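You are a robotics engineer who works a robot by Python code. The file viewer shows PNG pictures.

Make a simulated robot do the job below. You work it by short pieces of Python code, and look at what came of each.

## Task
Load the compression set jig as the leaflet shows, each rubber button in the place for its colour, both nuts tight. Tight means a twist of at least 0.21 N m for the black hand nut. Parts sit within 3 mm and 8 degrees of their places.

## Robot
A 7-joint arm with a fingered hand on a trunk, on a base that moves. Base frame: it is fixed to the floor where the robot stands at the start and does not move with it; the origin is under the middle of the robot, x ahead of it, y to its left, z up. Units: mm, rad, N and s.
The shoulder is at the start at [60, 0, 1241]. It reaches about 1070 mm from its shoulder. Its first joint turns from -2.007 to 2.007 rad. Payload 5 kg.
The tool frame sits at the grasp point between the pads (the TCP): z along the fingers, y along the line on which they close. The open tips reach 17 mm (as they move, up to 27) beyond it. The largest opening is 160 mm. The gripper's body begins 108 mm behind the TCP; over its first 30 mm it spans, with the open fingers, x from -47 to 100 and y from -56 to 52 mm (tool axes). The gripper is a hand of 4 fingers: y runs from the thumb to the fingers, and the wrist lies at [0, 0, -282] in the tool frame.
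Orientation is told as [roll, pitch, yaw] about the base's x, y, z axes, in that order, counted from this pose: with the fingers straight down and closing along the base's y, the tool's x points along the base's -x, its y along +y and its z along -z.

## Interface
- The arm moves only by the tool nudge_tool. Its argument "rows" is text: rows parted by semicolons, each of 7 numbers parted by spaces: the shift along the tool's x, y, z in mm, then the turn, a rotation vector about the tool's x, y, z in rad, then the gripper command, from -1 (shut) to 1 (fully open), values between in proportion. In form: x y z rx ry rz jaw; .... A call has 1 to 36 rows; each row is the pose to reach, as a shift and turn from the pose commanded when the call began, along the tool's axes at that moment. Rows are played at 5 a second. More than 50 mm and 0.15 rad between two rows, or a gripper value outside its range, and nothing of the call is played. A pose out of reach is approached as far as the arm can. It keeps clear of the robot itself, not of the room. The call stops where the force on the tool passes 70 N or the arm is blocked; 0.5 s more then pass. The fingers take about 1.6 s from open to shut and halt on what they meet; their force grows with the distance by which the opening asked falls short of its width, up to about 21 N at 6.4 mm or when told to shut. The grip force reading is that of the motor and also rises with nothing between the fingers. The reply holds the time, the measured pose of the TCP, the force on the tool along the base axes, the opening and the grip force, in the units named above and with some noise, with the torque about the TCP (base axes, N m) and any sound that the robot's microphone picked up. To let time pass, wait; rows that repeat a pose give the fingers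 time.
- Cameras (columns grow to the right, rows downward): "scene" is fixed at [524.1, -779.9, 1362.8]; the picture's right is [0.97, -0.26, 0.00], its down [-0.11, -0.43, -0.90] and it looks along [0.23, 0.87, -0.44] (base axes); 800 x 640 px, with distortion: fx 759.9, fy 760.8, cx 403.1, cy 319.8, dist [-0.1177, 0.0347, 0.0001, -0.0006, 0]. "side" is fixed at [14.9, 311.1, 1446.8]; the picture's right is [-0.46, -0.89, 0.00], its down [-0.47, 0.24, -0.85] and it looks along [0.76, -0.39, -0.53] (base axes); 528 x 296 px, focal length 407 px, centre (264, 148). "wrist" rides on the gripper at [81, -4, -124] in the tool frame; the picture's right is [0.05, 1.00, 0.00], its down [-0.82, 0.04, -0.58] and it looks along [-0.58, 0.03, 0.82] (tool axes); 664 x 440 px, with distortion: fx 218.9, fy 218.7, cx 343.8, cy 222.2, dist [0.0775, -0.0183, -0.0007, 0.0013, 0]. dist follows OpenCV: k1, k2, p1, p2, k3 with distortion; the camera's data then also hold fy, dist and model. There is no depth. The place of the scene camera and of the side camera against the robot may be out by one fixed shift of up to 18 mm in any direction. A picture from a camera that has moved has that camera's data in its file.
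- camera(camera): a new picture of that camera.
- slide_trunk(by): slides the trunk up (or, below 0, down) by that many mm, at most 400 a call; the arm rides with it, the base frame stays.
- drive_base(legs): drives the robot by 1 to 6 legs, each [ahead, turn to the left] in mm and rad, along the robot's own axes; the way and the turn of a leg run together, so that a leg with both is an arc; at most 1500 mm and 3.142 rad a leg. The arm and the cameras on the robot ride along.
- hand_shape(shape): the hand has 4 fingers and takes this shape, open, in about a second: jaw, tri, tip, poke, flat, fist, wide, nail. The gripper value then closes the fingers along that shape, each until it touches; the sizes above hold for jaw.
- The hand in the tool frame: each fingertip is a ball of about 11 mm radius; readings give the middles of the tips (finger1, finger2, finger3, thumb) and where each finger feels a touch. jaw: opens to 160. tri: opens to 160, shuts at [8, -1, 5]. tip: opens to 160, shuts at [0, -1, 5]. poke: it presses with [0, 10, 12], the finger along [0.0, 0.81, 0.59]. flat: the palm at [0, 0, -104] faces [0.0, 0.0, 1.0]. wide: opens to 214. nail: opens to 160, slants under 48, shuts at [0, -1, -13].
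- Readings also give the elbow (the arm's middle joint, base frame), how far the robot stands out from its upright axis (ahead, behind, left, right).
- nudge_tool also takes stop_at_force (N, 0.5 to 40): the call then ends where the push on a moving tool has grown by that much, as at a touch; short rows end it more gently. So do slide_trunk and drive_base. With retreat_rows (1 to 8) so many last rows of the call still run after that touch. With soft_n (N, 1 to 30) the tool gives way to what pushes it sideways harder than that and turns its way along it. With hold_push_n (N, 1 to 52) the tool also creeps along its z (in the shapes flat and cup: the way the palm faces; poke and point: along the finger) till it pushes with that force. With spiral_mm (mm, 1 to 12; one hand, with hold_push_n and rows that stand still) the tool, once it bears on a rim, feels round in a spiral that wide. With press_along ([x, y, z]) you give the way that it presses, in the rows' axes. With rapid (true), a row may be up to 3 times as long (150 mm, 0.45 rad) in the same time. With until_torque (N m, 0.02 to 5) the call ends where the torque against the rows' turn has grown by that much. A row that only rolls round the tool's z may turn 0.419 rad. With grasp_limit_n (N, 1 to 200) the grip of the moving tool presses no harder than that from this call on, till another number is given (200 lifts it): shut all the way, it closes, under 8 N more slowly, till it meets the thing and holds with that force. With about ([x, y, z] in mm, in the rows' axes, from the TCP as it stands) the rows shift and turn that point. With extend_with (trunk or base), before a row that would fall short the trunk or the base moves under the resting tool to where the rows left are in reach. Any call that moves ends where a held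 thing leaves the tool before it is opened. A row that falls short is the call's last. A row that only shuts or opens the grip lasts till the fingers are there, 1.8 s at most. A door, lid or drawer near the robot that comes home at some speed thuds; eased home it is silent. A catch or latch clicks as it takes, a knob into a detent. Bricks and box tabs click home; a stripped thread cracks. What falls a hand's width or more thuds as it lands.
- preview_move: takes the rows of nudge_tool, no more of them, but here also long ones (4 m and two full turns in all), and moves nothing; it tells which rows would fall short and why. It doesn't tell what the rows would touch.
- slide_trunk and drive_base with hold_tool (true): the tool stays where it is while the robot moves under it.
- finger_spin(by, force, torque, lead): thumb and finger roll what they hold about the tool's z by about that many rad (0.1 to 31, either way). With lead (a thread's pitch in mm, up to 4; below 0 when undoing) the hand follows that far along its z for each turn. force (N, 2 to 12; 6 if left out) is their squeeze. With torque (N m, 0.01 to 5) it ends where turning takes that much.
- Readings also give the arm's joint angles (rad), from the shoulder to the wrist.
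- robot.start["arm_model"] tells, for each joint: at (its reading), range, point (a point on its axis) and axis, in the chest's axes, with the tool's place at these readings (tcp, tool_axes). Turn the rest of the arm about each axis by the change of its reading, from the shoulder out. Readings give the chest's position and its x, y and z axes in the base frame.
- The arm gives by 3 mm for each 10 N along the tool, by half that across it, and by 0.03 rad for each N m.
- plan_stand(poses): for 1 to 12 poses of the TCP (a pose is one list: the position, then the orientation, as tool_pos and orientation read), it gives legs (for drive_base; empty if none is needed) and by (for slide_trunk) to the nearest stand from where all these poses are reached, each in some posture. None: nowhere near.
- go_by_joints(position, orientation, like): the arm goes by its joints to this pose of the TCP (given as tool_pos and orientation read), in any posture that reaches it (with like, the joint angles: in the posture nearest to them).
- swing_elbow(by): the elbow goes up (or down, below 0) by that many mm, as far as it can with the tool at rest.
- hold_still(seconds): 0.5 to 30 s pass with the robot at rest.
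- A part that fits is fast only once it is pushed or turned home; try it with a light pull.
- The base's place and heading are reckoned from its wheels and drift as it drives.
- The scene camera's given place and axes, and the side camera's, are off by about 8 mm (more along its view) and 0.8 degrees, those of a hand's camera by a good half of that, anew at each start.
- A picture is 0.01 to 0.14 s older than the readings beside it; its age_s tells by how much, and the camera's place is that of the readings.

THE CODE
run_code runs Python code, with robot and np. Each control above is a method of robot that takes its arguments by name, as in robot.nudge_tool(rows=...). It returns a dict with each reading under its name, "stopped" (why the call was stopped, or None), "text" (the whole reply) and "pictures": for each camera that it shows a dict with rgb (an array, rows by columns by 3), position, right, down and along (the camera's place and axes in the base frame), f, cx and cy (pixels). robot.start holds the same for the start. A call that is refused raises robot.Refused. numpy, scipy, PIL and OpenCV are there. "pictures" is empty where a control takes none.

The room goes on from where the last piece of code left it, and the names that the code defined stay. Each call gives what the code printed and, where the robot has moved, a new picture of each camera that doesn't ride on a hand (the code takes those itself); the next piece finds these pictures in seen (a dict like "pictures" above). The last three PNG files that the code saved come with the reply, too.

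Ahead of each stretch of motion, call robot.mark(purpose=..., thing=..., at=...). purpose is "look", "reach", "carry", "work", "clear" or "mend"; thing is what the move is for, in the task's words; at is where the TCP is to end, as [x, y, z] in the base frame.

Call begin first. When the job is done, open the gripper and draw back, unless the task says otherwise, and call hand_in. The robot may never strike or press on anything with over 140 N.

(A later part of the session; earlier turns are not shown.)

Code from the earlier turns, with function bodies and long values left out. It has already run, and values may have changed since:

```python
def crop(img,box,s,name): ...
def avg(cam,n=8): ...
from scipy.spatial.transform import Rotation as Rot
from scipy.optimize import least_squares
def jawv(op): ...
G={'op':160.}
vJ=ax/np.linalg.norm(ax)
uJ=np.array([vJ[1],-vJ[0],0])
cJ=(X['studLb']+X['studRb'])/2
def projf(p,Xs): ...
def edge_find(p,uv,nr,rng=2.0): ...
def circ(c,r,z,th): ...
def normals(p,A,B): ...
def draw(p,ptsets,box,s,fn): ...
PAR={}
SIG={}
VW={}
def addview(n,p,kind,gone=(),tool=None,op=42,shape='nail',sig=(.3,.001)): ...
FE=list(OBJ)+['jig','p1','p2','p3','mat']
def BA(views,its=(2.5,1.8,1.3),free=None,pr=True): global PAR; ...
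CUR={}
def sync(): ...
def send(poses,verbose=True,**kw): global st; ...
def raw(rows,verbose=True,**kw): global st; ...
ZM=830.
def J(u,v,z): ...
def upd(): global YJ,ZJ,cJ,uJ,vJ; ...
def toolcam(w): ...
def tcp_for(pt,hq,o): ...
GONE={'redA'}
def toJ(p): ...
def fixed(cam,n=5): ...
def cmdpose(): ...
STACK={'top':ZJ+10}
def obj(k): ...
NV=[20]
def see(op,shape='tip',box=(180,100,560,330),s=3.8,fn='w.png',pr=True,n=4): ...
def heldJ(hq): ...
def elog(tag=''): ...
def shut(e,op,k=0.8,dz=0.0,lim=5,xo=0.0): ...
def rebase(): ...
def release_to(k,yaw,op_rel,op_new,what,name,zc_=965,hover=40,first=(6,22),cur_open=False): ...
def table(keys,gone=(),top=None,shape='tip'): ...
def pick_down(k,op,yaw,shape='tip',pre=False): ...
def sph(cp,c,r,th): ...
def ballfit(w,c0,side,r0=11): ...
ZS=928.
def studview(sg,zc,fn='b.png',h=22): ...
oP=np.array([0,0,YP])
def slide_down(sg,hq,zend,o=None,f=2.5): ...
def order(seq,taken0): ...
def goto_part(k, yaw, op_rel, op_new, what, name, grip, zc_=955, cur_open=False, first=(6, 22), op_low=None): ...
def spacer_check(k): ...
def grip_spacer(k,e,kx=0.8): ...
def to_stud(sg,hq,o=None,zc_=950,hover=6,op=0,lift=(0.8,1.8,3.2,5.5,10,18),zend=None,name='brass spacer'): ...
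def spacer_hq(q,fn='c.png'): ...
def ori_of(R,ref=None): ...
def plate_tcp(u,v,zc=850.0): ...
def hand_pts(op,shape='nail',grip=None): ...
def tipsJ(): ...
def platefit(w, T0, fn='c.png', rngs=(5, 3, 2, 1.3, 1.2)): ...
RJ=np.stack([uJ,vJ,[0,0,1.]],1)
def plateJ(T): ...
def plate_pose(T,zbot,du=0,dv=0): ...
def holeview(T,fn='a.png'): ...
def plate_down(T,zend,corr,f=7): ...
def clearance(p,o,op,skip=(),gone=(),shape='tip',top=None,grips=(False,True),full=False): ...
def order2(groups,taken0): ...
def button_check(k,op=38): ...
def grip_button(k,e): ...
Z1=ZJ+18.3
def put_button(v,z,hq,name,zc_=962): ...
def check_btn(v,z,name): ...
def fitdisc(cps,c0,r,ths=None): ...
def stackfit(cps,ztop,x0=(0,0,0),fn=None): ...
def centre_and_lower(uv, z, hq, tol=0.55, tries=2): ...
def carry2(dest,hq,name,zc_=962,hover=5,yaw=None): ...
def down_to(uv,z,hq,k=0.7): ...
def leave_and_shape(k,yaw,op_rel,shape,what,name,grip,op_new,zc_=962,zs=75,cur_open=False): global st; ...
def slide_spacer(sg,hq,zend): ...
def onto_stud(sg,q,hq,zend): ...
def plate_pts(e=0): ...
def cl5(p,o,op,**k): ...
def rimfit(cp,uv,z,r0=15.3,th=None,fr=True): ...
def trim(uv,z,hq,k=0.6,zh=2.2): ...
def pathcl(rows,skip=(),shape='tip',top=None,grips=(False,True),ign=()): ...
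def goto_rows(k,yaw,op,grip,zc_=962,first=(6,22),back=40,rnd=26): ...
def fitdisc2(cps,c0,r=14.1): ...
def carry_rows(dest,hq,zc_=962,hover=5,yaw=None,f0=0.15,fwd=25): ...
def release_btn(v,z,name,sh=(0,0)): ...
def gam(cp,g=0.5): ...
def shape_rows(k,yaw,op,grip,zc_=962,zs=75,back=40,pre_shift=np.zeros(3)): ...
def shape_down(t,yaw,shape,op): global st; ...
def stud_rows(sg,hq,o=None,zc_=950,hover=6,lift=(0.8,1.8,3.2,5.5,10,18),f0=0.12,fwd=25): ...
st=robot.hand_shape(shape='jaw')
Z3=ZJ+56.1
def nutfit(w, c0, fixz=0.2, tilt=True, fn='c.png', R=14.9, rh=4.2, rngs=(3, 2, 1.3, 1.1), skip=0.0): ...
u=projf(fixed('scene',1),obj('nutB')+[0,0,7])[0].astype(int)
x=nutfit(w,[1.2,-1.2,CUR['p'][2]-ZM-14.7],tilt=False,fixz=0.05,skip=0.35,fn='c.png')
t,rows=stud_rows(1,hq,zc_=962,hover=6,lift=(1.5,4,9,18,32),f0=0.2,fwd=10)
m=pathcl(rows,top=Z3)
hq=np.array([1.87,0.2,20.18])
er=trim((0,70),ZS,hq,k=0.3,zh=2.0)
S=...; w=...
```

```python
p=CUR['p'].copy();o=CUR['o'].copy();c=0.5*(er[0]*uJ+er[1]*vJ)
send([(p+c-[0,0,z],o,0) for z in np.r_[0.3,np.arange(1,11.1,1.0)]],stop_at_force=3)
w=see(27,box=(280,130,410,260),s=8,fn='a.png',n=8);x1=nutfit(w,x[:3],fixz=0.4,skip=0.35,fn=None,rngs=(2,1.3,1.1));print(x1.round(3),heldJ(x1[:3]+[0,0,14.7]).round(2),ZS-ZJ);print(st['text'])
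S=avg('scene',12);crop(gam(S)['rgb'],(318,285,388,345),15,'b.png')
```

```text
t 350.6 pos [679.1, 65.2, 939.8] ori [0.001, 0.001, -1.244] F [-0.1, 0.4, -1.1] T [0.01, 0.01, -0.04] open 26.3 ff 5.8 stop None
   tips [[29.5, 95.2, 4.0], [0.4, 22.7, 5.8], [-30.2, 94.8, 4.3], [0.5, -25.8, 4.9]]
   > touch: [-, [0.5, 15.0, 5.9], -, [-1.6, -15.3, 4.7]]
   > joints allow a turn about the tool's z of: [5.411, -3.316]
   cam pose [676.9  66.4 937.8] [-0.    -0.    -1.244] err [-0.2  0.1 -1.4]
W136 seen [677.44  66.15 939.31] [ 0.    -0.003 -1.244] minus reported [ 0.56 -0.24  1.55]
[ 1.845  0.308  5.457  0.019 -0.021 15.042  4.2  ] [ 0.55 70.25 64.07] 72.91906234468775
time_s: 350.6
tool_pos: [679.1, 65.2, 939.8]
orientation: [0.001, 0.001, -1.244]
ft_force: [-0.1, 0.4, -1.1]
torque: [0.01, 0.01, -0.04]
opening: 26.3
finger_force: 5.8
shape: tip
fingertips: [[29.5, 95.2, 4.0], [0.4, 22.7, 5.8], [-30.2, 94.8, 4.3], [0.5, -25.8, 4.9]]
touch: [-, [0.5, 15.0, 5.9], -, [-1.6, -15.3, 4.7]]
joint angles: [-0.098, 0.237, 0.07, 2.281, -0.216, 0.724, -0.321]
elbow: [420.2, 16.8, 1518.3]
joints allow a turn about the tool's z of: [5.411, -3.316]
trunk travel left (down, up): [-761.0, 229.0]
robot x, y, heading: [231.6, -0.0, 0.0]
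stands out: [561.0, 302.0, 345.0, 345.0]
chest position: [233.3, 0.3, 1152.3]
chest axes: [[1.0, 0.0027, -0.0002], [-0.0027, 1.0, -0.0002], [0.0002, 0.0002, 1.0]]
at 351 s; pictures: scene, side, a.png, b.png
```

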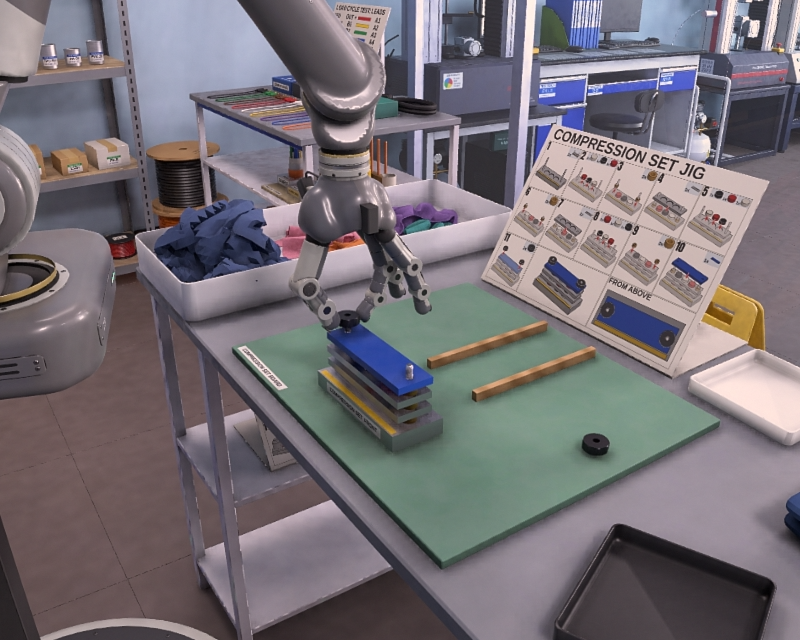

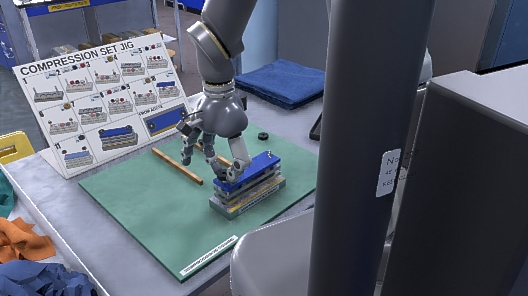

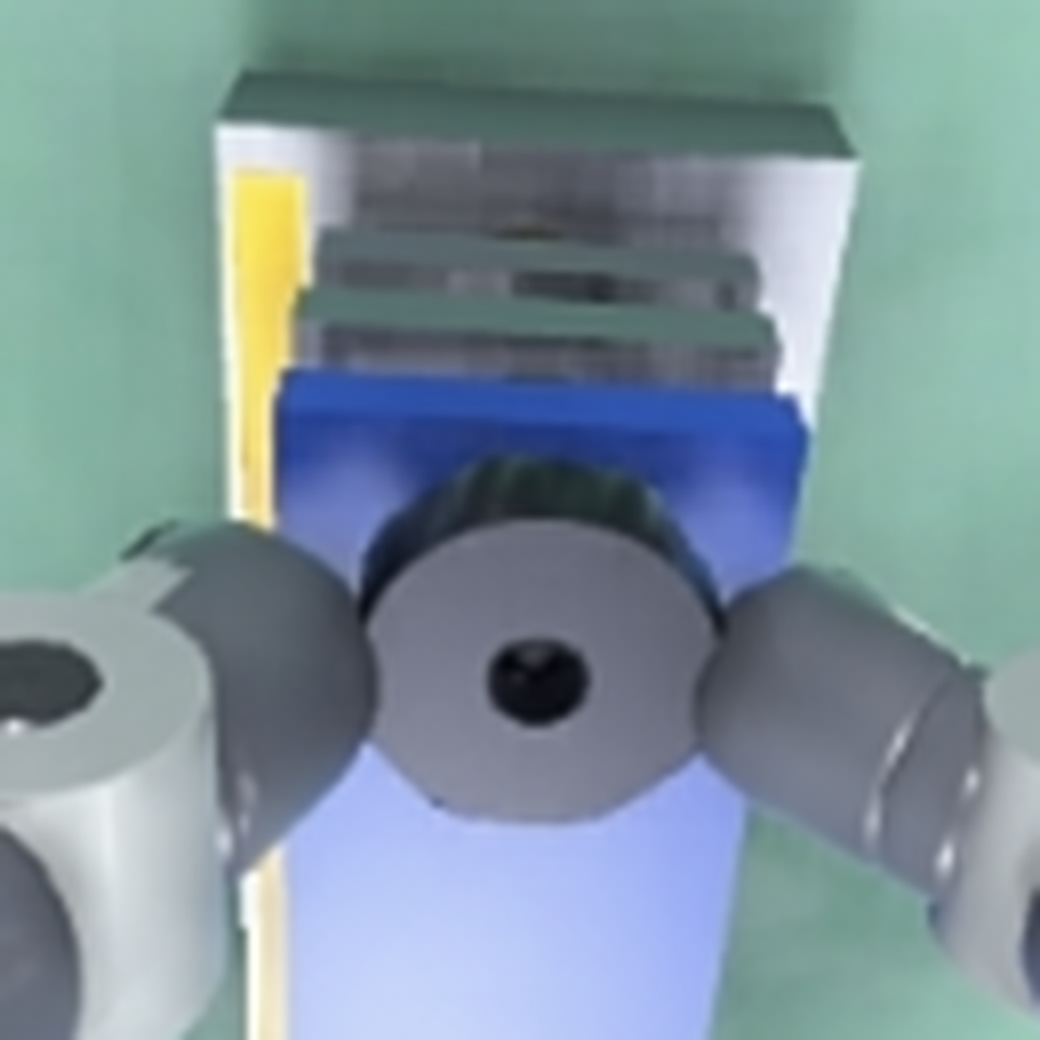

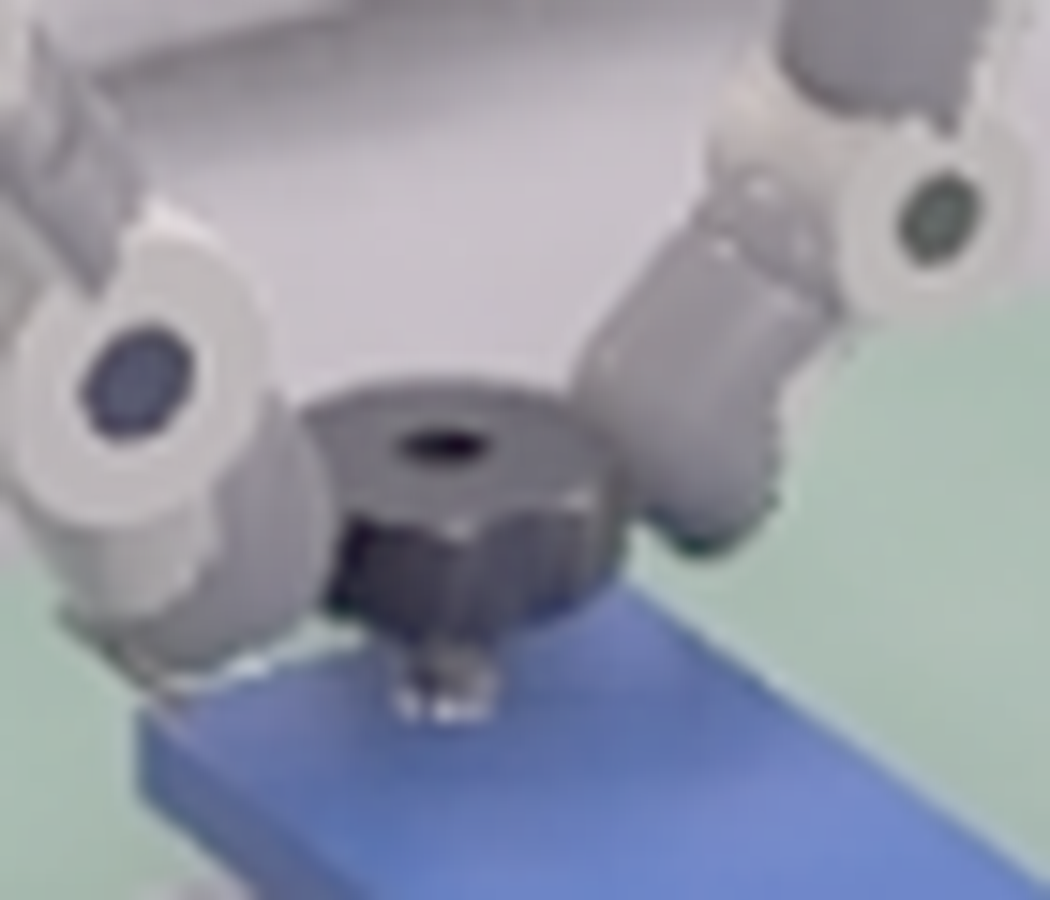

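```python
p=CUR['p'].copy();o=CUR['o'].copy();c=-0.25*uJ-0.1*vJ
send([(p+c-[0,0,z],o,0) for z in np.arange(1,10.1,1.0)],stop_at_force=3)
w=see(27,box=(280,130,410,260),s=8,fn='a.png',n=8);x1=nutfit(w,x[:3],fixz=0.4,skip=0.35,fn=None,rngs=(2,1.3,1.1));print(x1.round(3),heldJ(x1[:3]+[0,0,14.7]).round(2),Z3-ZJ);print(st['text'])
S=avg('scene',12);crop(gam(S)['rgb'],(318,285,388,345),15,'b.png')
```

```text
t 352.3 pos [677.8, 65.8, 936.6] ori [0.001, 0.001, -1.244] F [0.4, 0.0, 0.6] T [0.0, -0.04, -0.05] open 26.8 ff 5.7 stop stopped in row 6: the force on the tool changed by as much as was asked; the commanded pose now lies on the row's line, as far along as the tool got
   tips [[29.5, 95.2, 4.0], [0.4, 22.7, 5.8], [-30.2, 94.8, 4.3], [0.5, -25.8, 4.9]]
   > touch: [-, [1.5, 15.1, 6.6], -, [-0.6, -15.1, 3.9]]
   > joints allow a turn about the tool's z of: [5.236, -3.316]
   > stopped in row 6: the force on the tool changed by as much as was asked; the commanded pose now lies on the row's line, as far along as the tool got
   cam pose [677.6  64.7 936. ] [-0.    -0.002 -1.244] err [ 0.4 -1.3  6.7]
W137 seen [677.38  65.66 936.2 ] [-0.    -0.002 -1.244] minus reported [-0.25  0.97  0.21]
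[ 1.591  0.336  5.45   0.001 -0.006 15.081  4.26 ] [ 0.36 69.56 60.96] 56.10000000000002
time_s: 352.3
tool_pos: [677.8, 65.8, 936.6]
orientation: [0.001, 0.001, -1.244]
ft_force: [0.4, 0.0, 0.6]
torque: [0.0, -0.04, -0.05]
opening: 26.8
finger_force: 5.7
shape: tip
fingertips: [[29.5, 95.2, 4.0], [0.4, 22.7, 5.8], [-30.2, 94.8, 4.3], [0.5, -25.8, 4.9]]
touch: [-, [1.5, 15.1, 6.6], -, [-0.6, -15.1, 3.9]]
joint angles: [-0.098, 0.246, 0.07, 2.285, -0.213, 0.71, -0.316]
elbow: [424.3, 19.3, 1518.8]
joints allow a turn about the tool's z of: [5.236, -3.316]
trunk travel left (down, up): [-761.0, 229.0]
robot x, y, heading: [231.6, -0.0, 0.0]
stands out: [560.0, 302.0, 345.0, 345.0]
chest position: [233.1, 0.1, 1152.3]
chest axes: [[1.0, 0.0027, 0.0], [-0.0027, 1.0, -0.0001], [0.0, 0.0001, 1.0]]
stopped in row 6: the force on the tool changed by as much as was asked; the commanded pose now lies on the row's line, as far along as the tool got
at 352 s; pictures: scene, side, a.png, b.png
```

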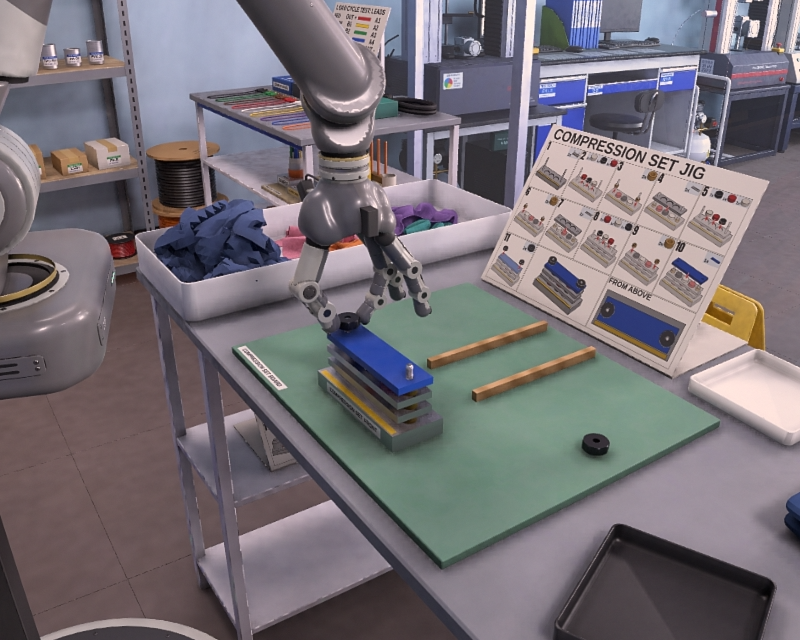

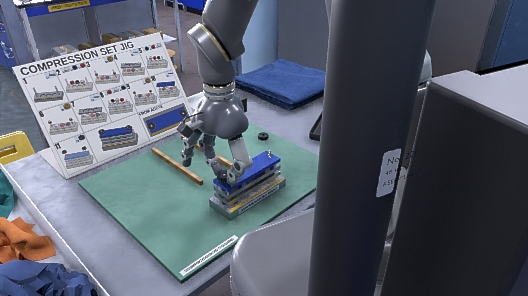

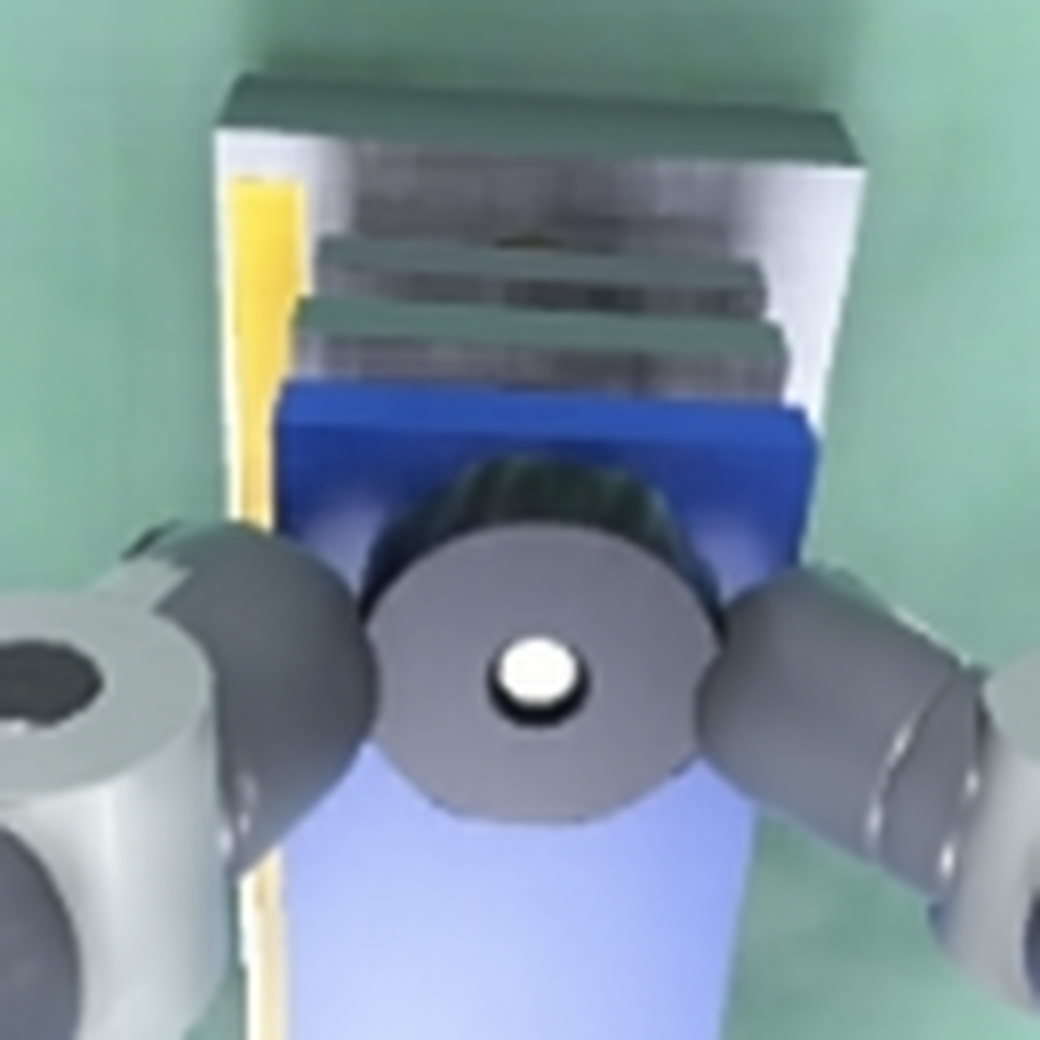

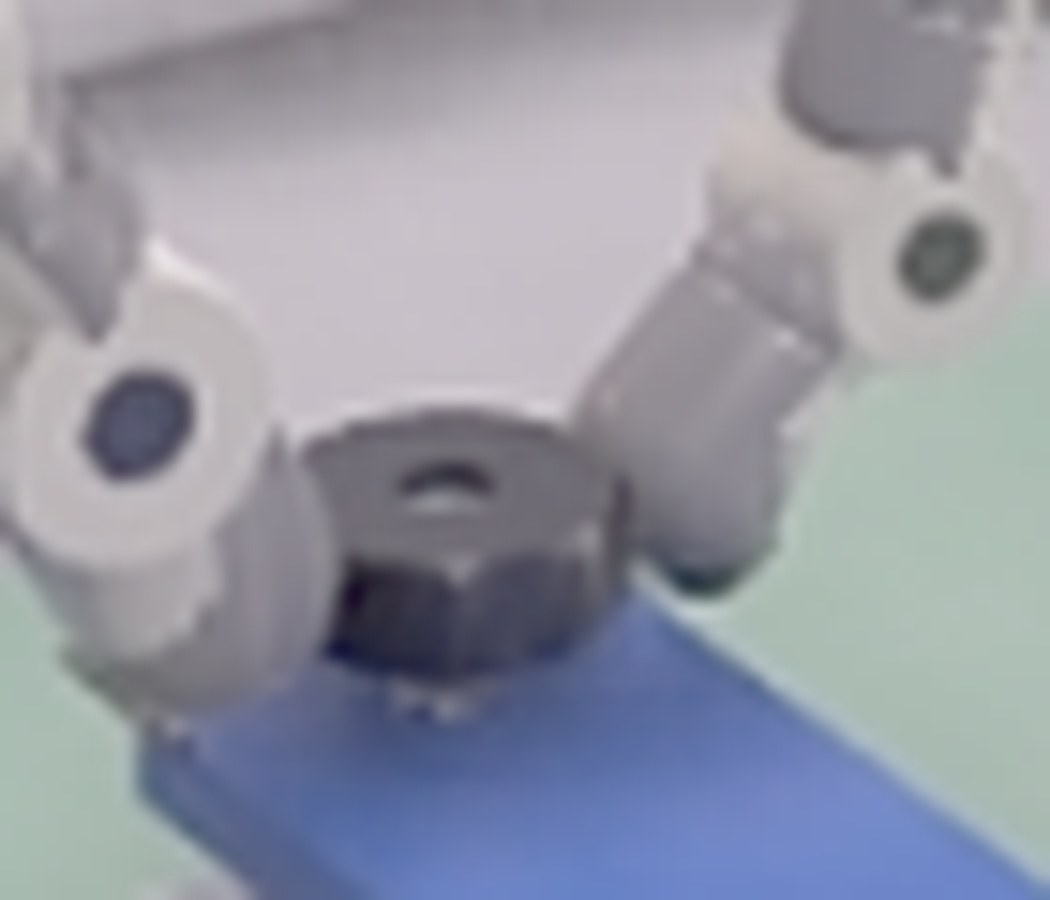

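```python
robot.mark(purpose='work',thing='black hand nut',at=(CUR['p']-[0,0,4.8]).round(1).tolist())
top0=heldJ(x1[:3])[2]
st=robot.finger_spin(by=12.57,force=6,torque=0.3,lead=1.25);print(st['text'])
G['op']=st['opening'];sync()
w=see(31,box=(280,130,410,260),s=8,fn='a.png',n=8)
def nut_top(sg,z0):
    sc=fixed('scene',16);sd=fixed('side',16);q,P=fitdisc2r([gam(sc),gam(CUR['cam'])],J(0,70*sg,ZJ+z0));print('nut top',toJ(q[:3]).round(2),q[3:].round(3));return q,P,sc
def fitdisc2r(cps,c0): return fitdisc2(cps,c0,15.05)
c0=CUR['R'].T@(J(0,70,ZJ+top0-2.5)-CUR['p']);x2=nutfit(w,c0,fixz=1.5,tilt=False,skip=0.35,fn=None,rngs=(3,2,1.3,1.1));print(x2.round(2),heldJ(x2[:3]).round(2),'before',top0.round(2))
q,P,sc=nut_top(1,top0-2.5);draw(gam(sc),[P],(318,285,388,345),15,'b.png');
```

```text
time_s: 396.3
tool_pos: [678.3, 66.8, 933.5]
orientation: [-0.004, -0.001, 1.882]
ft_force: [0.4, -0.1, -0.5]
mean force: [-0.1, -0.2, -0.26]
torque: [-0.02, 0.02, -0.02]
opening: 34.6
finger_force: 0.0
shape: tip
fingertips: [[29.4, 124.0, -13.6], [0.1, 29.3, 7.1], [-30.6, 123.7, -14.3], [0.0, -31.8, 5.1]]
joint angles: [-1.34, 0.949, -1.473, 2.286, 0.761, 1.312, 1.655]
elbow: [403.6, 299.6, 1375.1]
trunk travel left (down, up): [-761.0, 229.0]
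robot x, y, heading: [231.6, -0.0, 0.0]
stands out: [529.0, 302.0, 389.0, 345.0]
chest position: [233.1, 0.3, 1152.3]
chest axes: [[1.0, 0.0027, 0.0], [-0.0027, 1.0, -0.0002], [0.0, 0.0002, 1.0]]
fingers rolled: 12.566
strokes: 5
W138 seen [676.39  68.5  933.03] [-0.    -0.003  1.882] minus reported [-1.19 -0.48  0.63]
[ 0.7   0.21  4.37  0.    0.   15.1   3.17] [-0.22 70.33 73.58] before 75.66
nut top [-0.18 70.51 73.26] [-0.002 -0.009 -0.132  0.23 ]
at 396 s; pictures: scene, side, a.png, b.png
```

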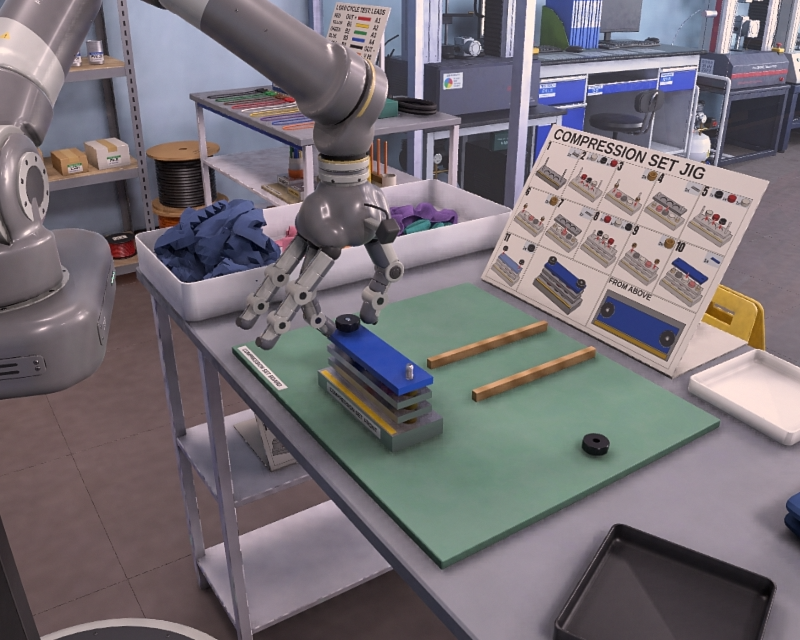

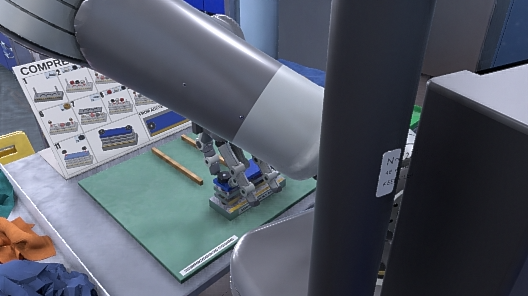

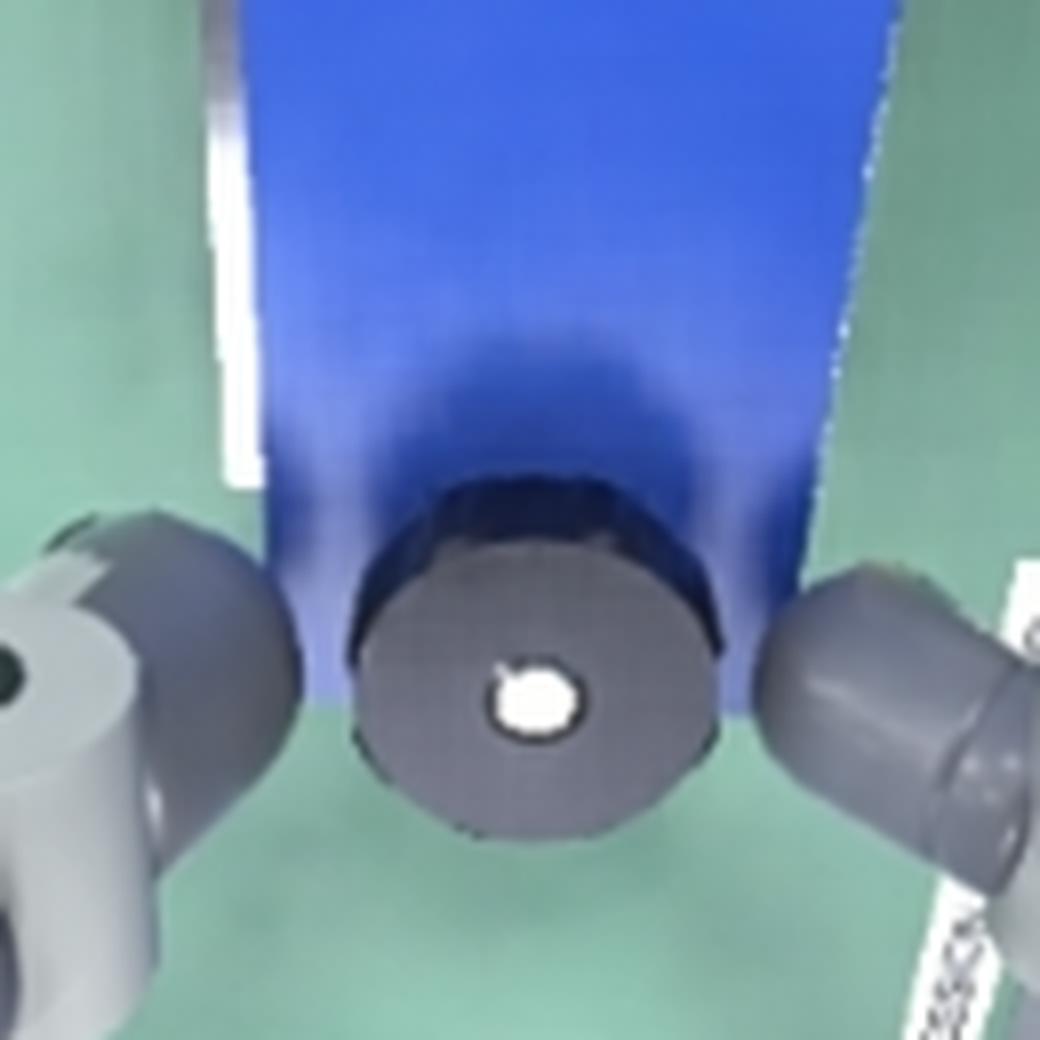

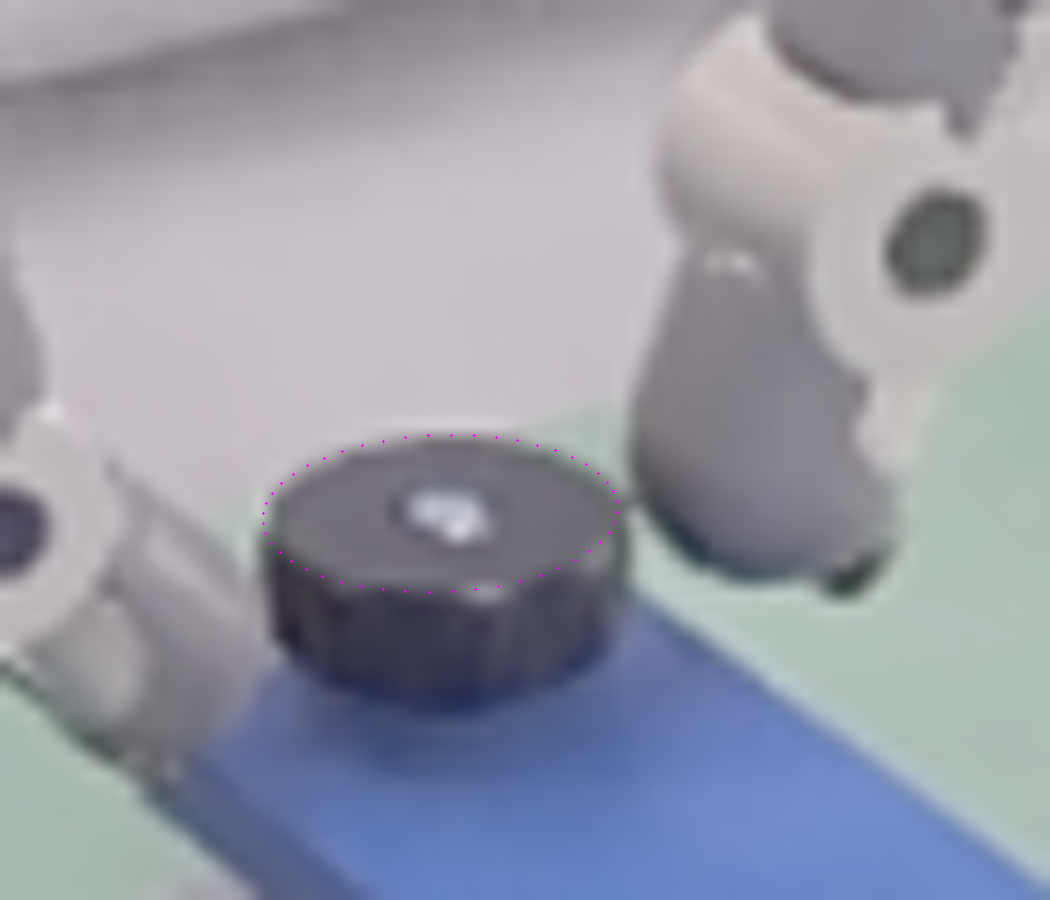

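```python
robot.mark(purpose='work',thing='black hand nut',at=(CUR['p']-[0,0,1.5]).round(1).tolist())
raw('0 0 -1.1 0 0 0 %.4f'%jawv(36),grasp_limit_n=200)
st=robot.finger_spin(by=16,force=12,torque=0.3,lead=1.25);print(st['text'])
G['op']=st['opening'];CUR['yt']=st['orientation'][2];sync()
w=see(35,box=(280,130,410,260),s=8,fn='a.png',n=8)
c0=CUR['R'].T@(J(0,70,ZJ+70.8)-CUR['p']);x2=nutfit(w,c0,fixz=1.5,tilt=False,skip=0.35,fn=None,rngs=(3,2,1.3,1.1));print(x2.round(2),heldJ(x2[:3]).round(2))
q,P,sc=nut_top(1,70.8);draw(gam(sc),[P],(318,285,388,345),15,'b.png');
```

```text
t 396.8 pos [678.1, 68.2, 935.5] ori [-0.003, -0.001, 1.882] F [1.3, -0.2, 0.2] T [-0.02, -0.02, 0.01] open 34.0 ff 0.0 stop None
   tips [[29.2, 123.3, -15.8], [0.1, 29.3, 7.1], [-30.6, 123.7, -14.3], [-0.4, -30.7, 4.6]]
   > joints allow a turn about the tool's z of: [2.094, -5.76]
   cam pose [675.9  68.6 933.8] [-0.002 -0.002  1.882]
time_s: 455.2
tool_pos: [654.1, 72.2, 930.0]
orientation: [0.005, -0.036, 2.782]
ft_force: [-0.6, 0.9, 0.2]
mean force: [-3.12, 0.83, 0.78]
torque: [-0.01, 0.0, -0.01]
opening: 0.1
finger_force: 11.8
shape: tip
fingertips: [[29.7, 103.6, 0.3], [0.0, 8.1, 4.6], [-29.7, 105.5, 0.9], [0.3, -8.6, 4.3]]
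joint angles: [-1.342, 0.747, -1.375, 2.328, 0.661, 1.126, 0.937]
elbow: [393.0, 256.5, 1428.1]
trunk travel left (down, up): [-761.0, 229.0]
robot x, y, heading: [231.6, -0.0, 0.0]
stands out: [531.0, 302.0, 345.0, 345.0]
chest position: [233.0, 0.3, 1152.3]
chest axes: [[1.0, 0.0027, 0.0], [-0.0027, 1.0, -0.0002], [0.0, 0.0002, 1.0]]
fingers rolled: 8.029
strokes: 4
stopped: the grip shut on nothing
W139 seen [649.69  72.64 929.75] [ 0.004 -0.036  2.782] minus reported [-1.91 -0.67  0.85]
[26.89 -4.75  2.53  0.    0.   15.08  4.05] [-0.24 70.21 71.15]
nut top [ 0.21 70.26 71.46] [-0.077 -0.001  0.445  0.393]
at 455 s; pictures: scene, side, a.png, b.png
```

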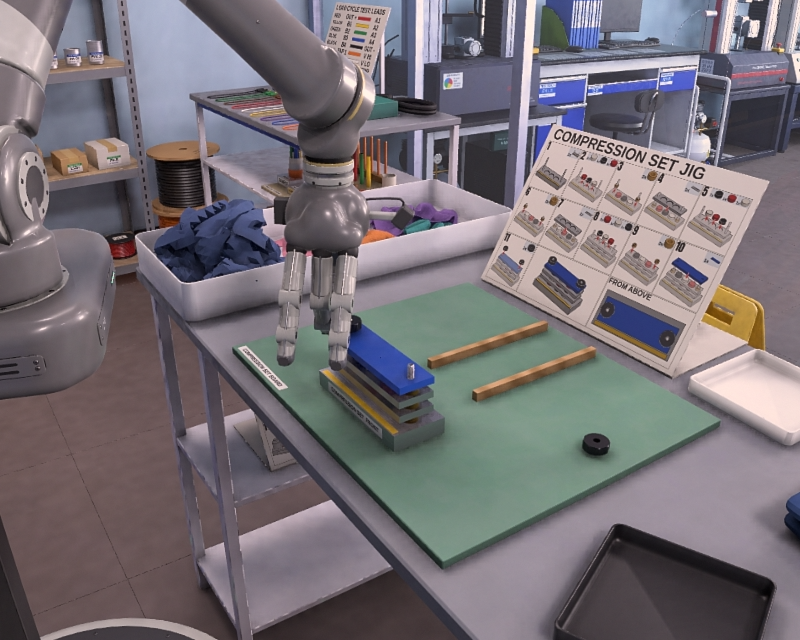

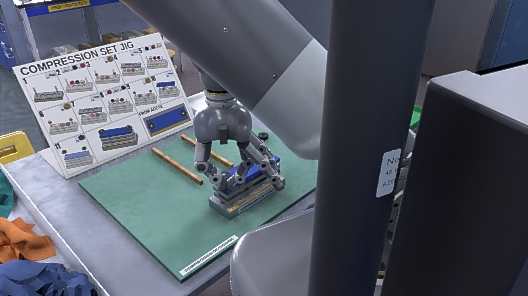

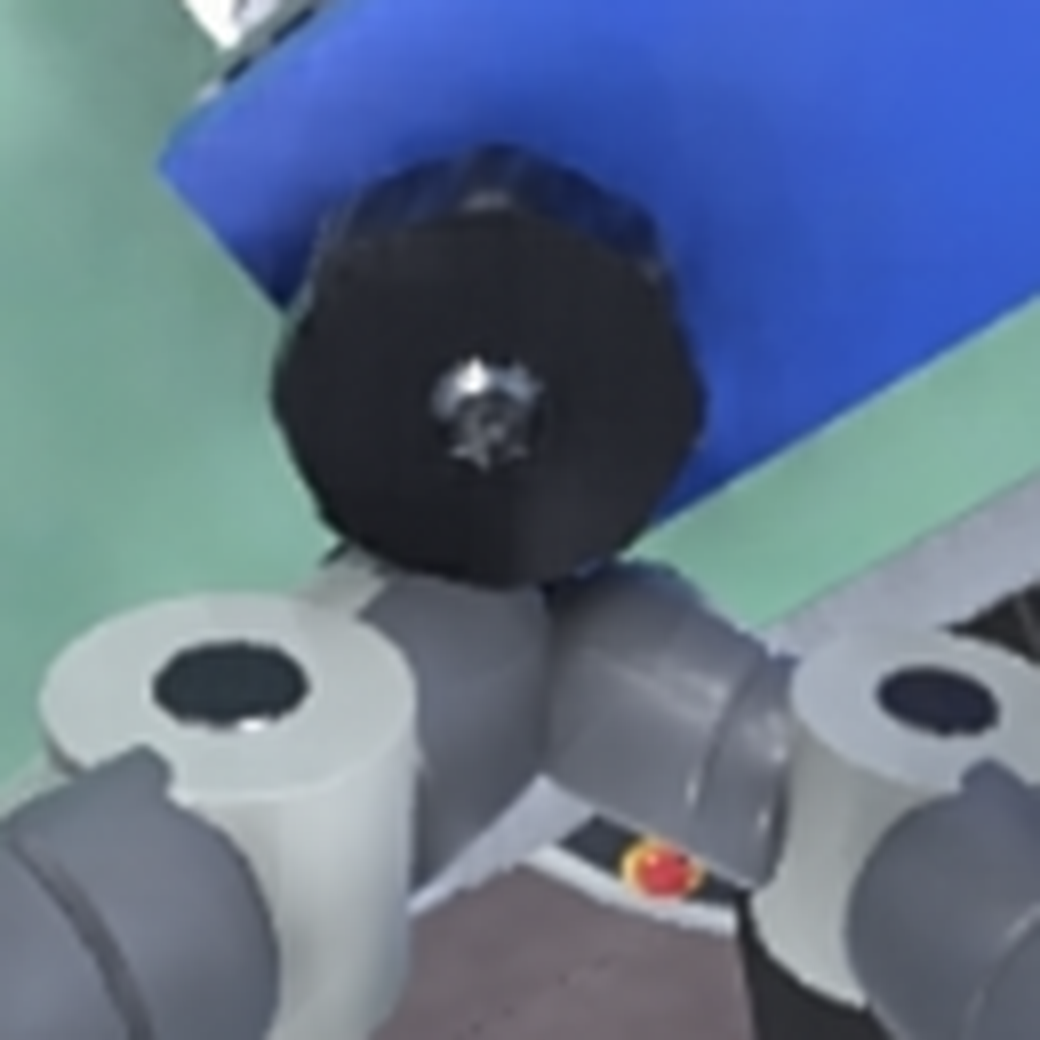

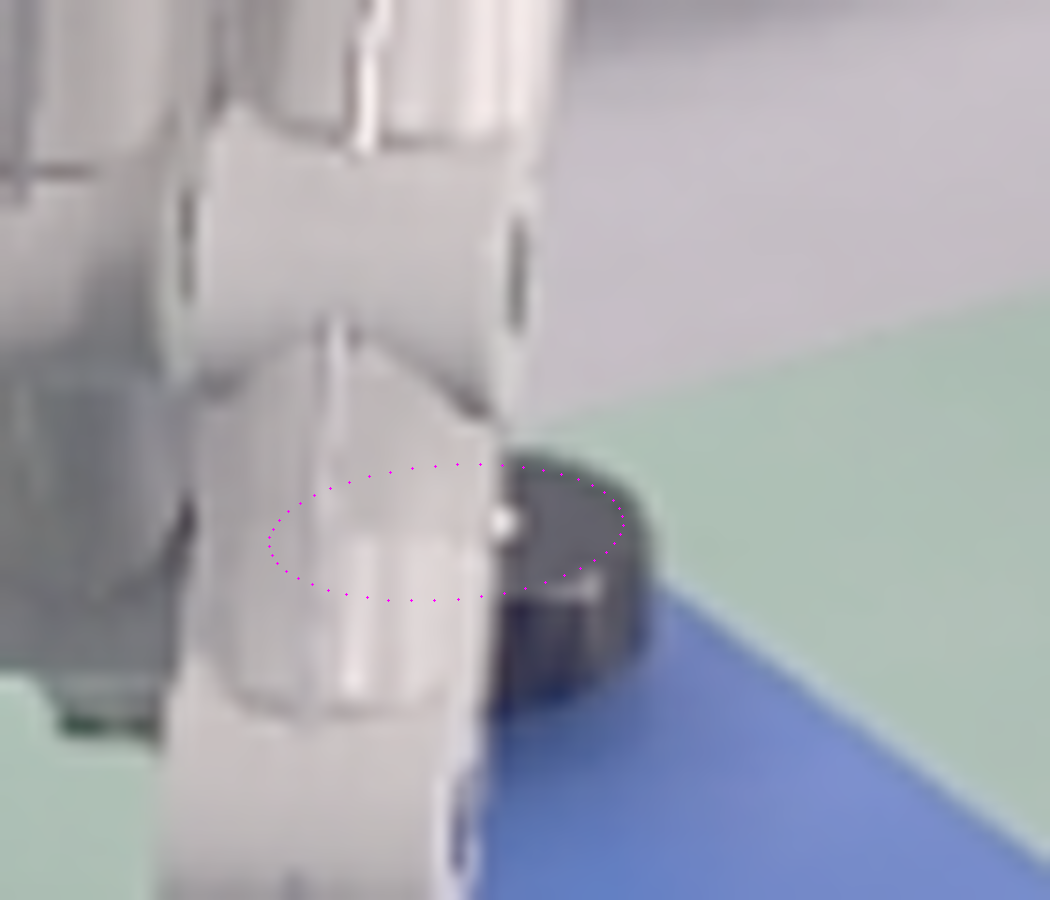

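```python
print(list(PAR.keys())[:30]); print(PAR.get('jig'),PAR.get('J'))
sc=fixed('scene',16);sd=fixed('side',16)
th=np.linspace(0,6.283,40,endpoint=False)
def rect(hu,hv,z,n=25): 
    a=np.linspace(-1,1,n);return np.array([J(hu*s,hv*t_,z) for s in(-1,1) for t_ in a]+[J(hu*t_,hv*s,z) for s in(-1,1) for t_ in a[::2]])
draw(sc,[rect(24.1,83.1,Z3),rect(24.1,83.1,Z1),circ(J(0,-70,0),3,ZS,th)],(300,300,460,460),7,'a.png');
crop(CUR['cam']['rgb'],(0,0,664,440),2,'b.png')
```

```text
['S', 'D', 'W', 'zm', 'hj', 'hp', 'btn', 'sp', 'nut', 'jig', 'jdim', 'pdim', 'hole', 'p1', 'p2', 'p3', 'mat', 'redA', 'blackA', 'nutA', 'sp1', 'sp2', 'sp3', 'sp4', 'redB', 'sp5', 'whiteA', 'redC', 'whiteB', 'whiteC']
[698.965   1.168   0.323] None
at 455 s; pictures: a.png, b.png
```

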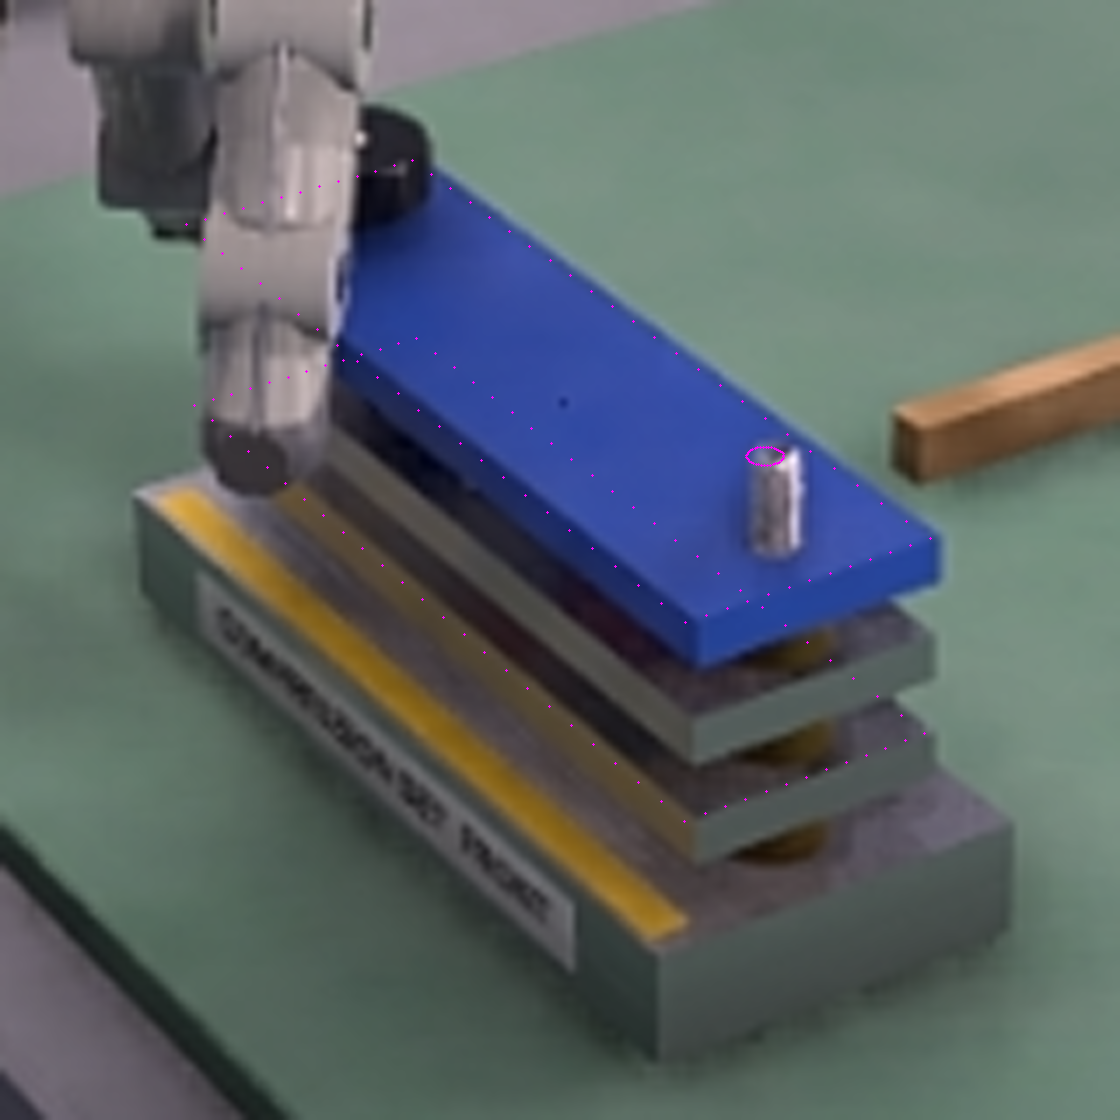

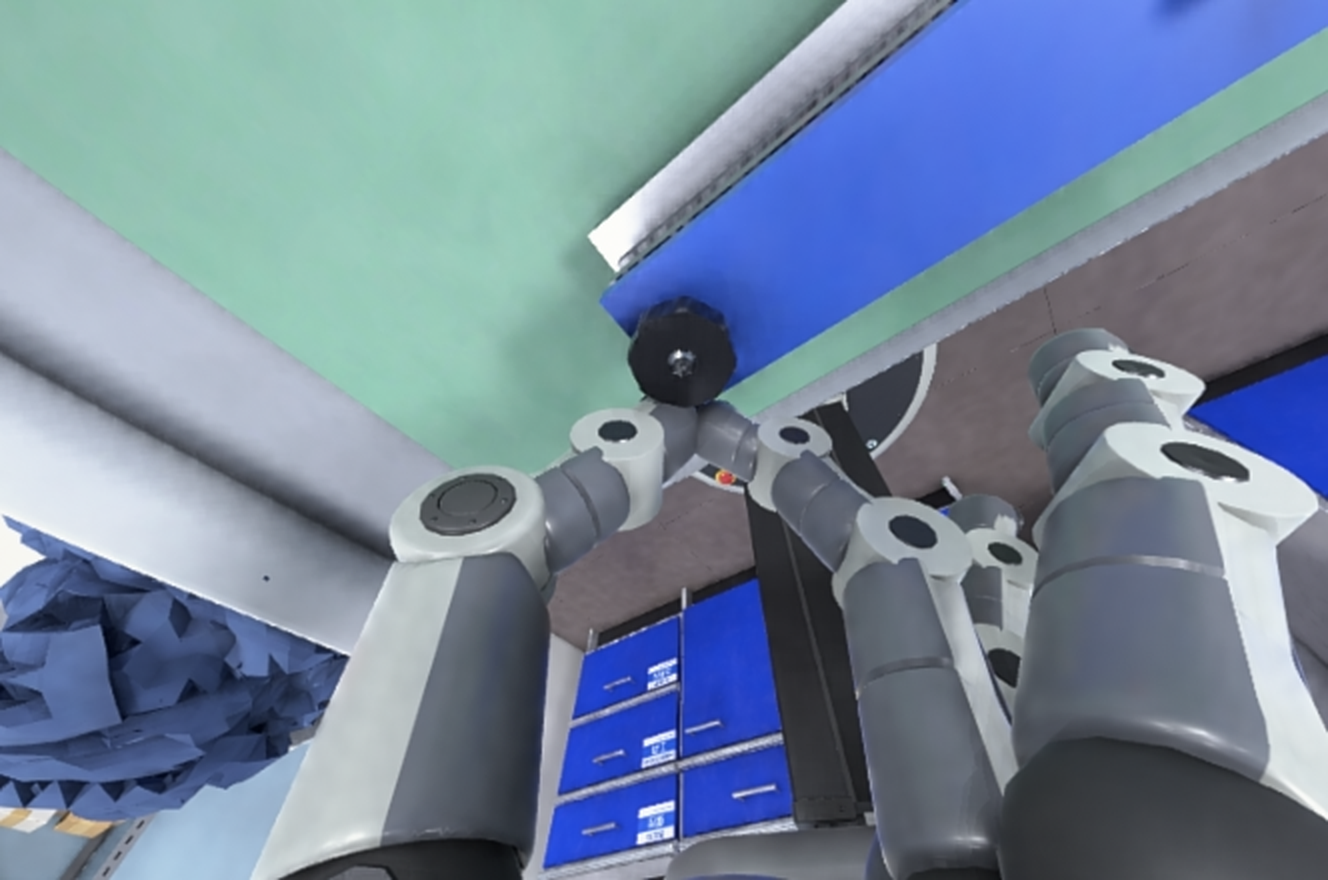

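```python
JIG0=PAR['jig'].copy(); print(SIG['jig']); print(FE)
def rejig(op,shape='tip',wrist=None):
    global cJ,uJ,vJ,RJ,YJ
    NV[0]+=1;n='S%d'%NV[0];addview(n,avg('scene',12),'S',gone=GONE,tool=dict(pos=CUR['p'].copy(),ori=CUR['o'].copy()),op=op,shape=shape);VW[n]['top']=STACK['top']
    SIG['jig']=(PAR['jig'].copy(),np.array([3,3,0.03]));old=PAR['jig'].copy()
    BA([n]+([wrist] if wrist else []),its=(3.5,2,1.3,1.1),free=['jig']+(['v'+wrist] if wrist else []),pr=False)
    YJ=PAR['jig'][2];cJ=np.r_[PAR['jig'][:2],ZJ];uJ=np.array([np.cos(YJ),np.sin(YJ),0]);vJ=np.array([-np.sin(YJ),np.cos(YJ),0]);RJ=np.stack([uJ,vJ,[0,0,1.]],1)
    print('jig',PAR['jig'].round(3),'moved',(PAR['jig']-old).round(3),'since start',(PAR['jig']-JIG0).round(3))
rejig(2)
sc=fixed('scene',16);stackfit([sc],Z3)
draw(sc,[rect(24.1,83.1,Z3),rect(24.1,83.1,Z1),circ(J(0,-70,0),3,ZS,th)],(300,300,460,460),7,'a.png');
w=see(2,fn=None,n=8);c0=CUR['R'].T@(J(0,70,ZJ+71)-CUR['p']);x2=nutfit(w,c0,fixz=1.5,tilt=False,fn=None,rngs=(3,2,1.3,1.1));print(x2.round(2),heldJ(x2[:3]).round(2))
```

```text
(array([700.917,   0.53 ,   0.32 ]), array([10. , 10. ,  0.1]))
['redA', 'blackA', 'nutA', 'sp1', 'sp2', 'sp3', 'sp4', 'redB', 'sp5', 'whiteA', 'redC', 'whiteB', 'whiteC', 'nutB', 'blackB', 'blackC', 'sp6', 'jig', 'p1', 'p2', 'p3', 'mat']
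jig [701.709   1.179   0.325] moved [2.744 0.011 0.002] since start [2.744 0.011 0.002]
plate on the studs: du,dv,yaw,dz [-0.668  0.397 -0.003  0.125]
W141 seen [651.78  72.82 928.76] [ 0.005 -0.034  2.783] minus reported [ 2.09  0.18 -0.99]
[27.41 -4.76  1.49  0.    0.   15.02  4.01] [-0.24 70.25 71.23]
at 455 s; pictures: a.png
```

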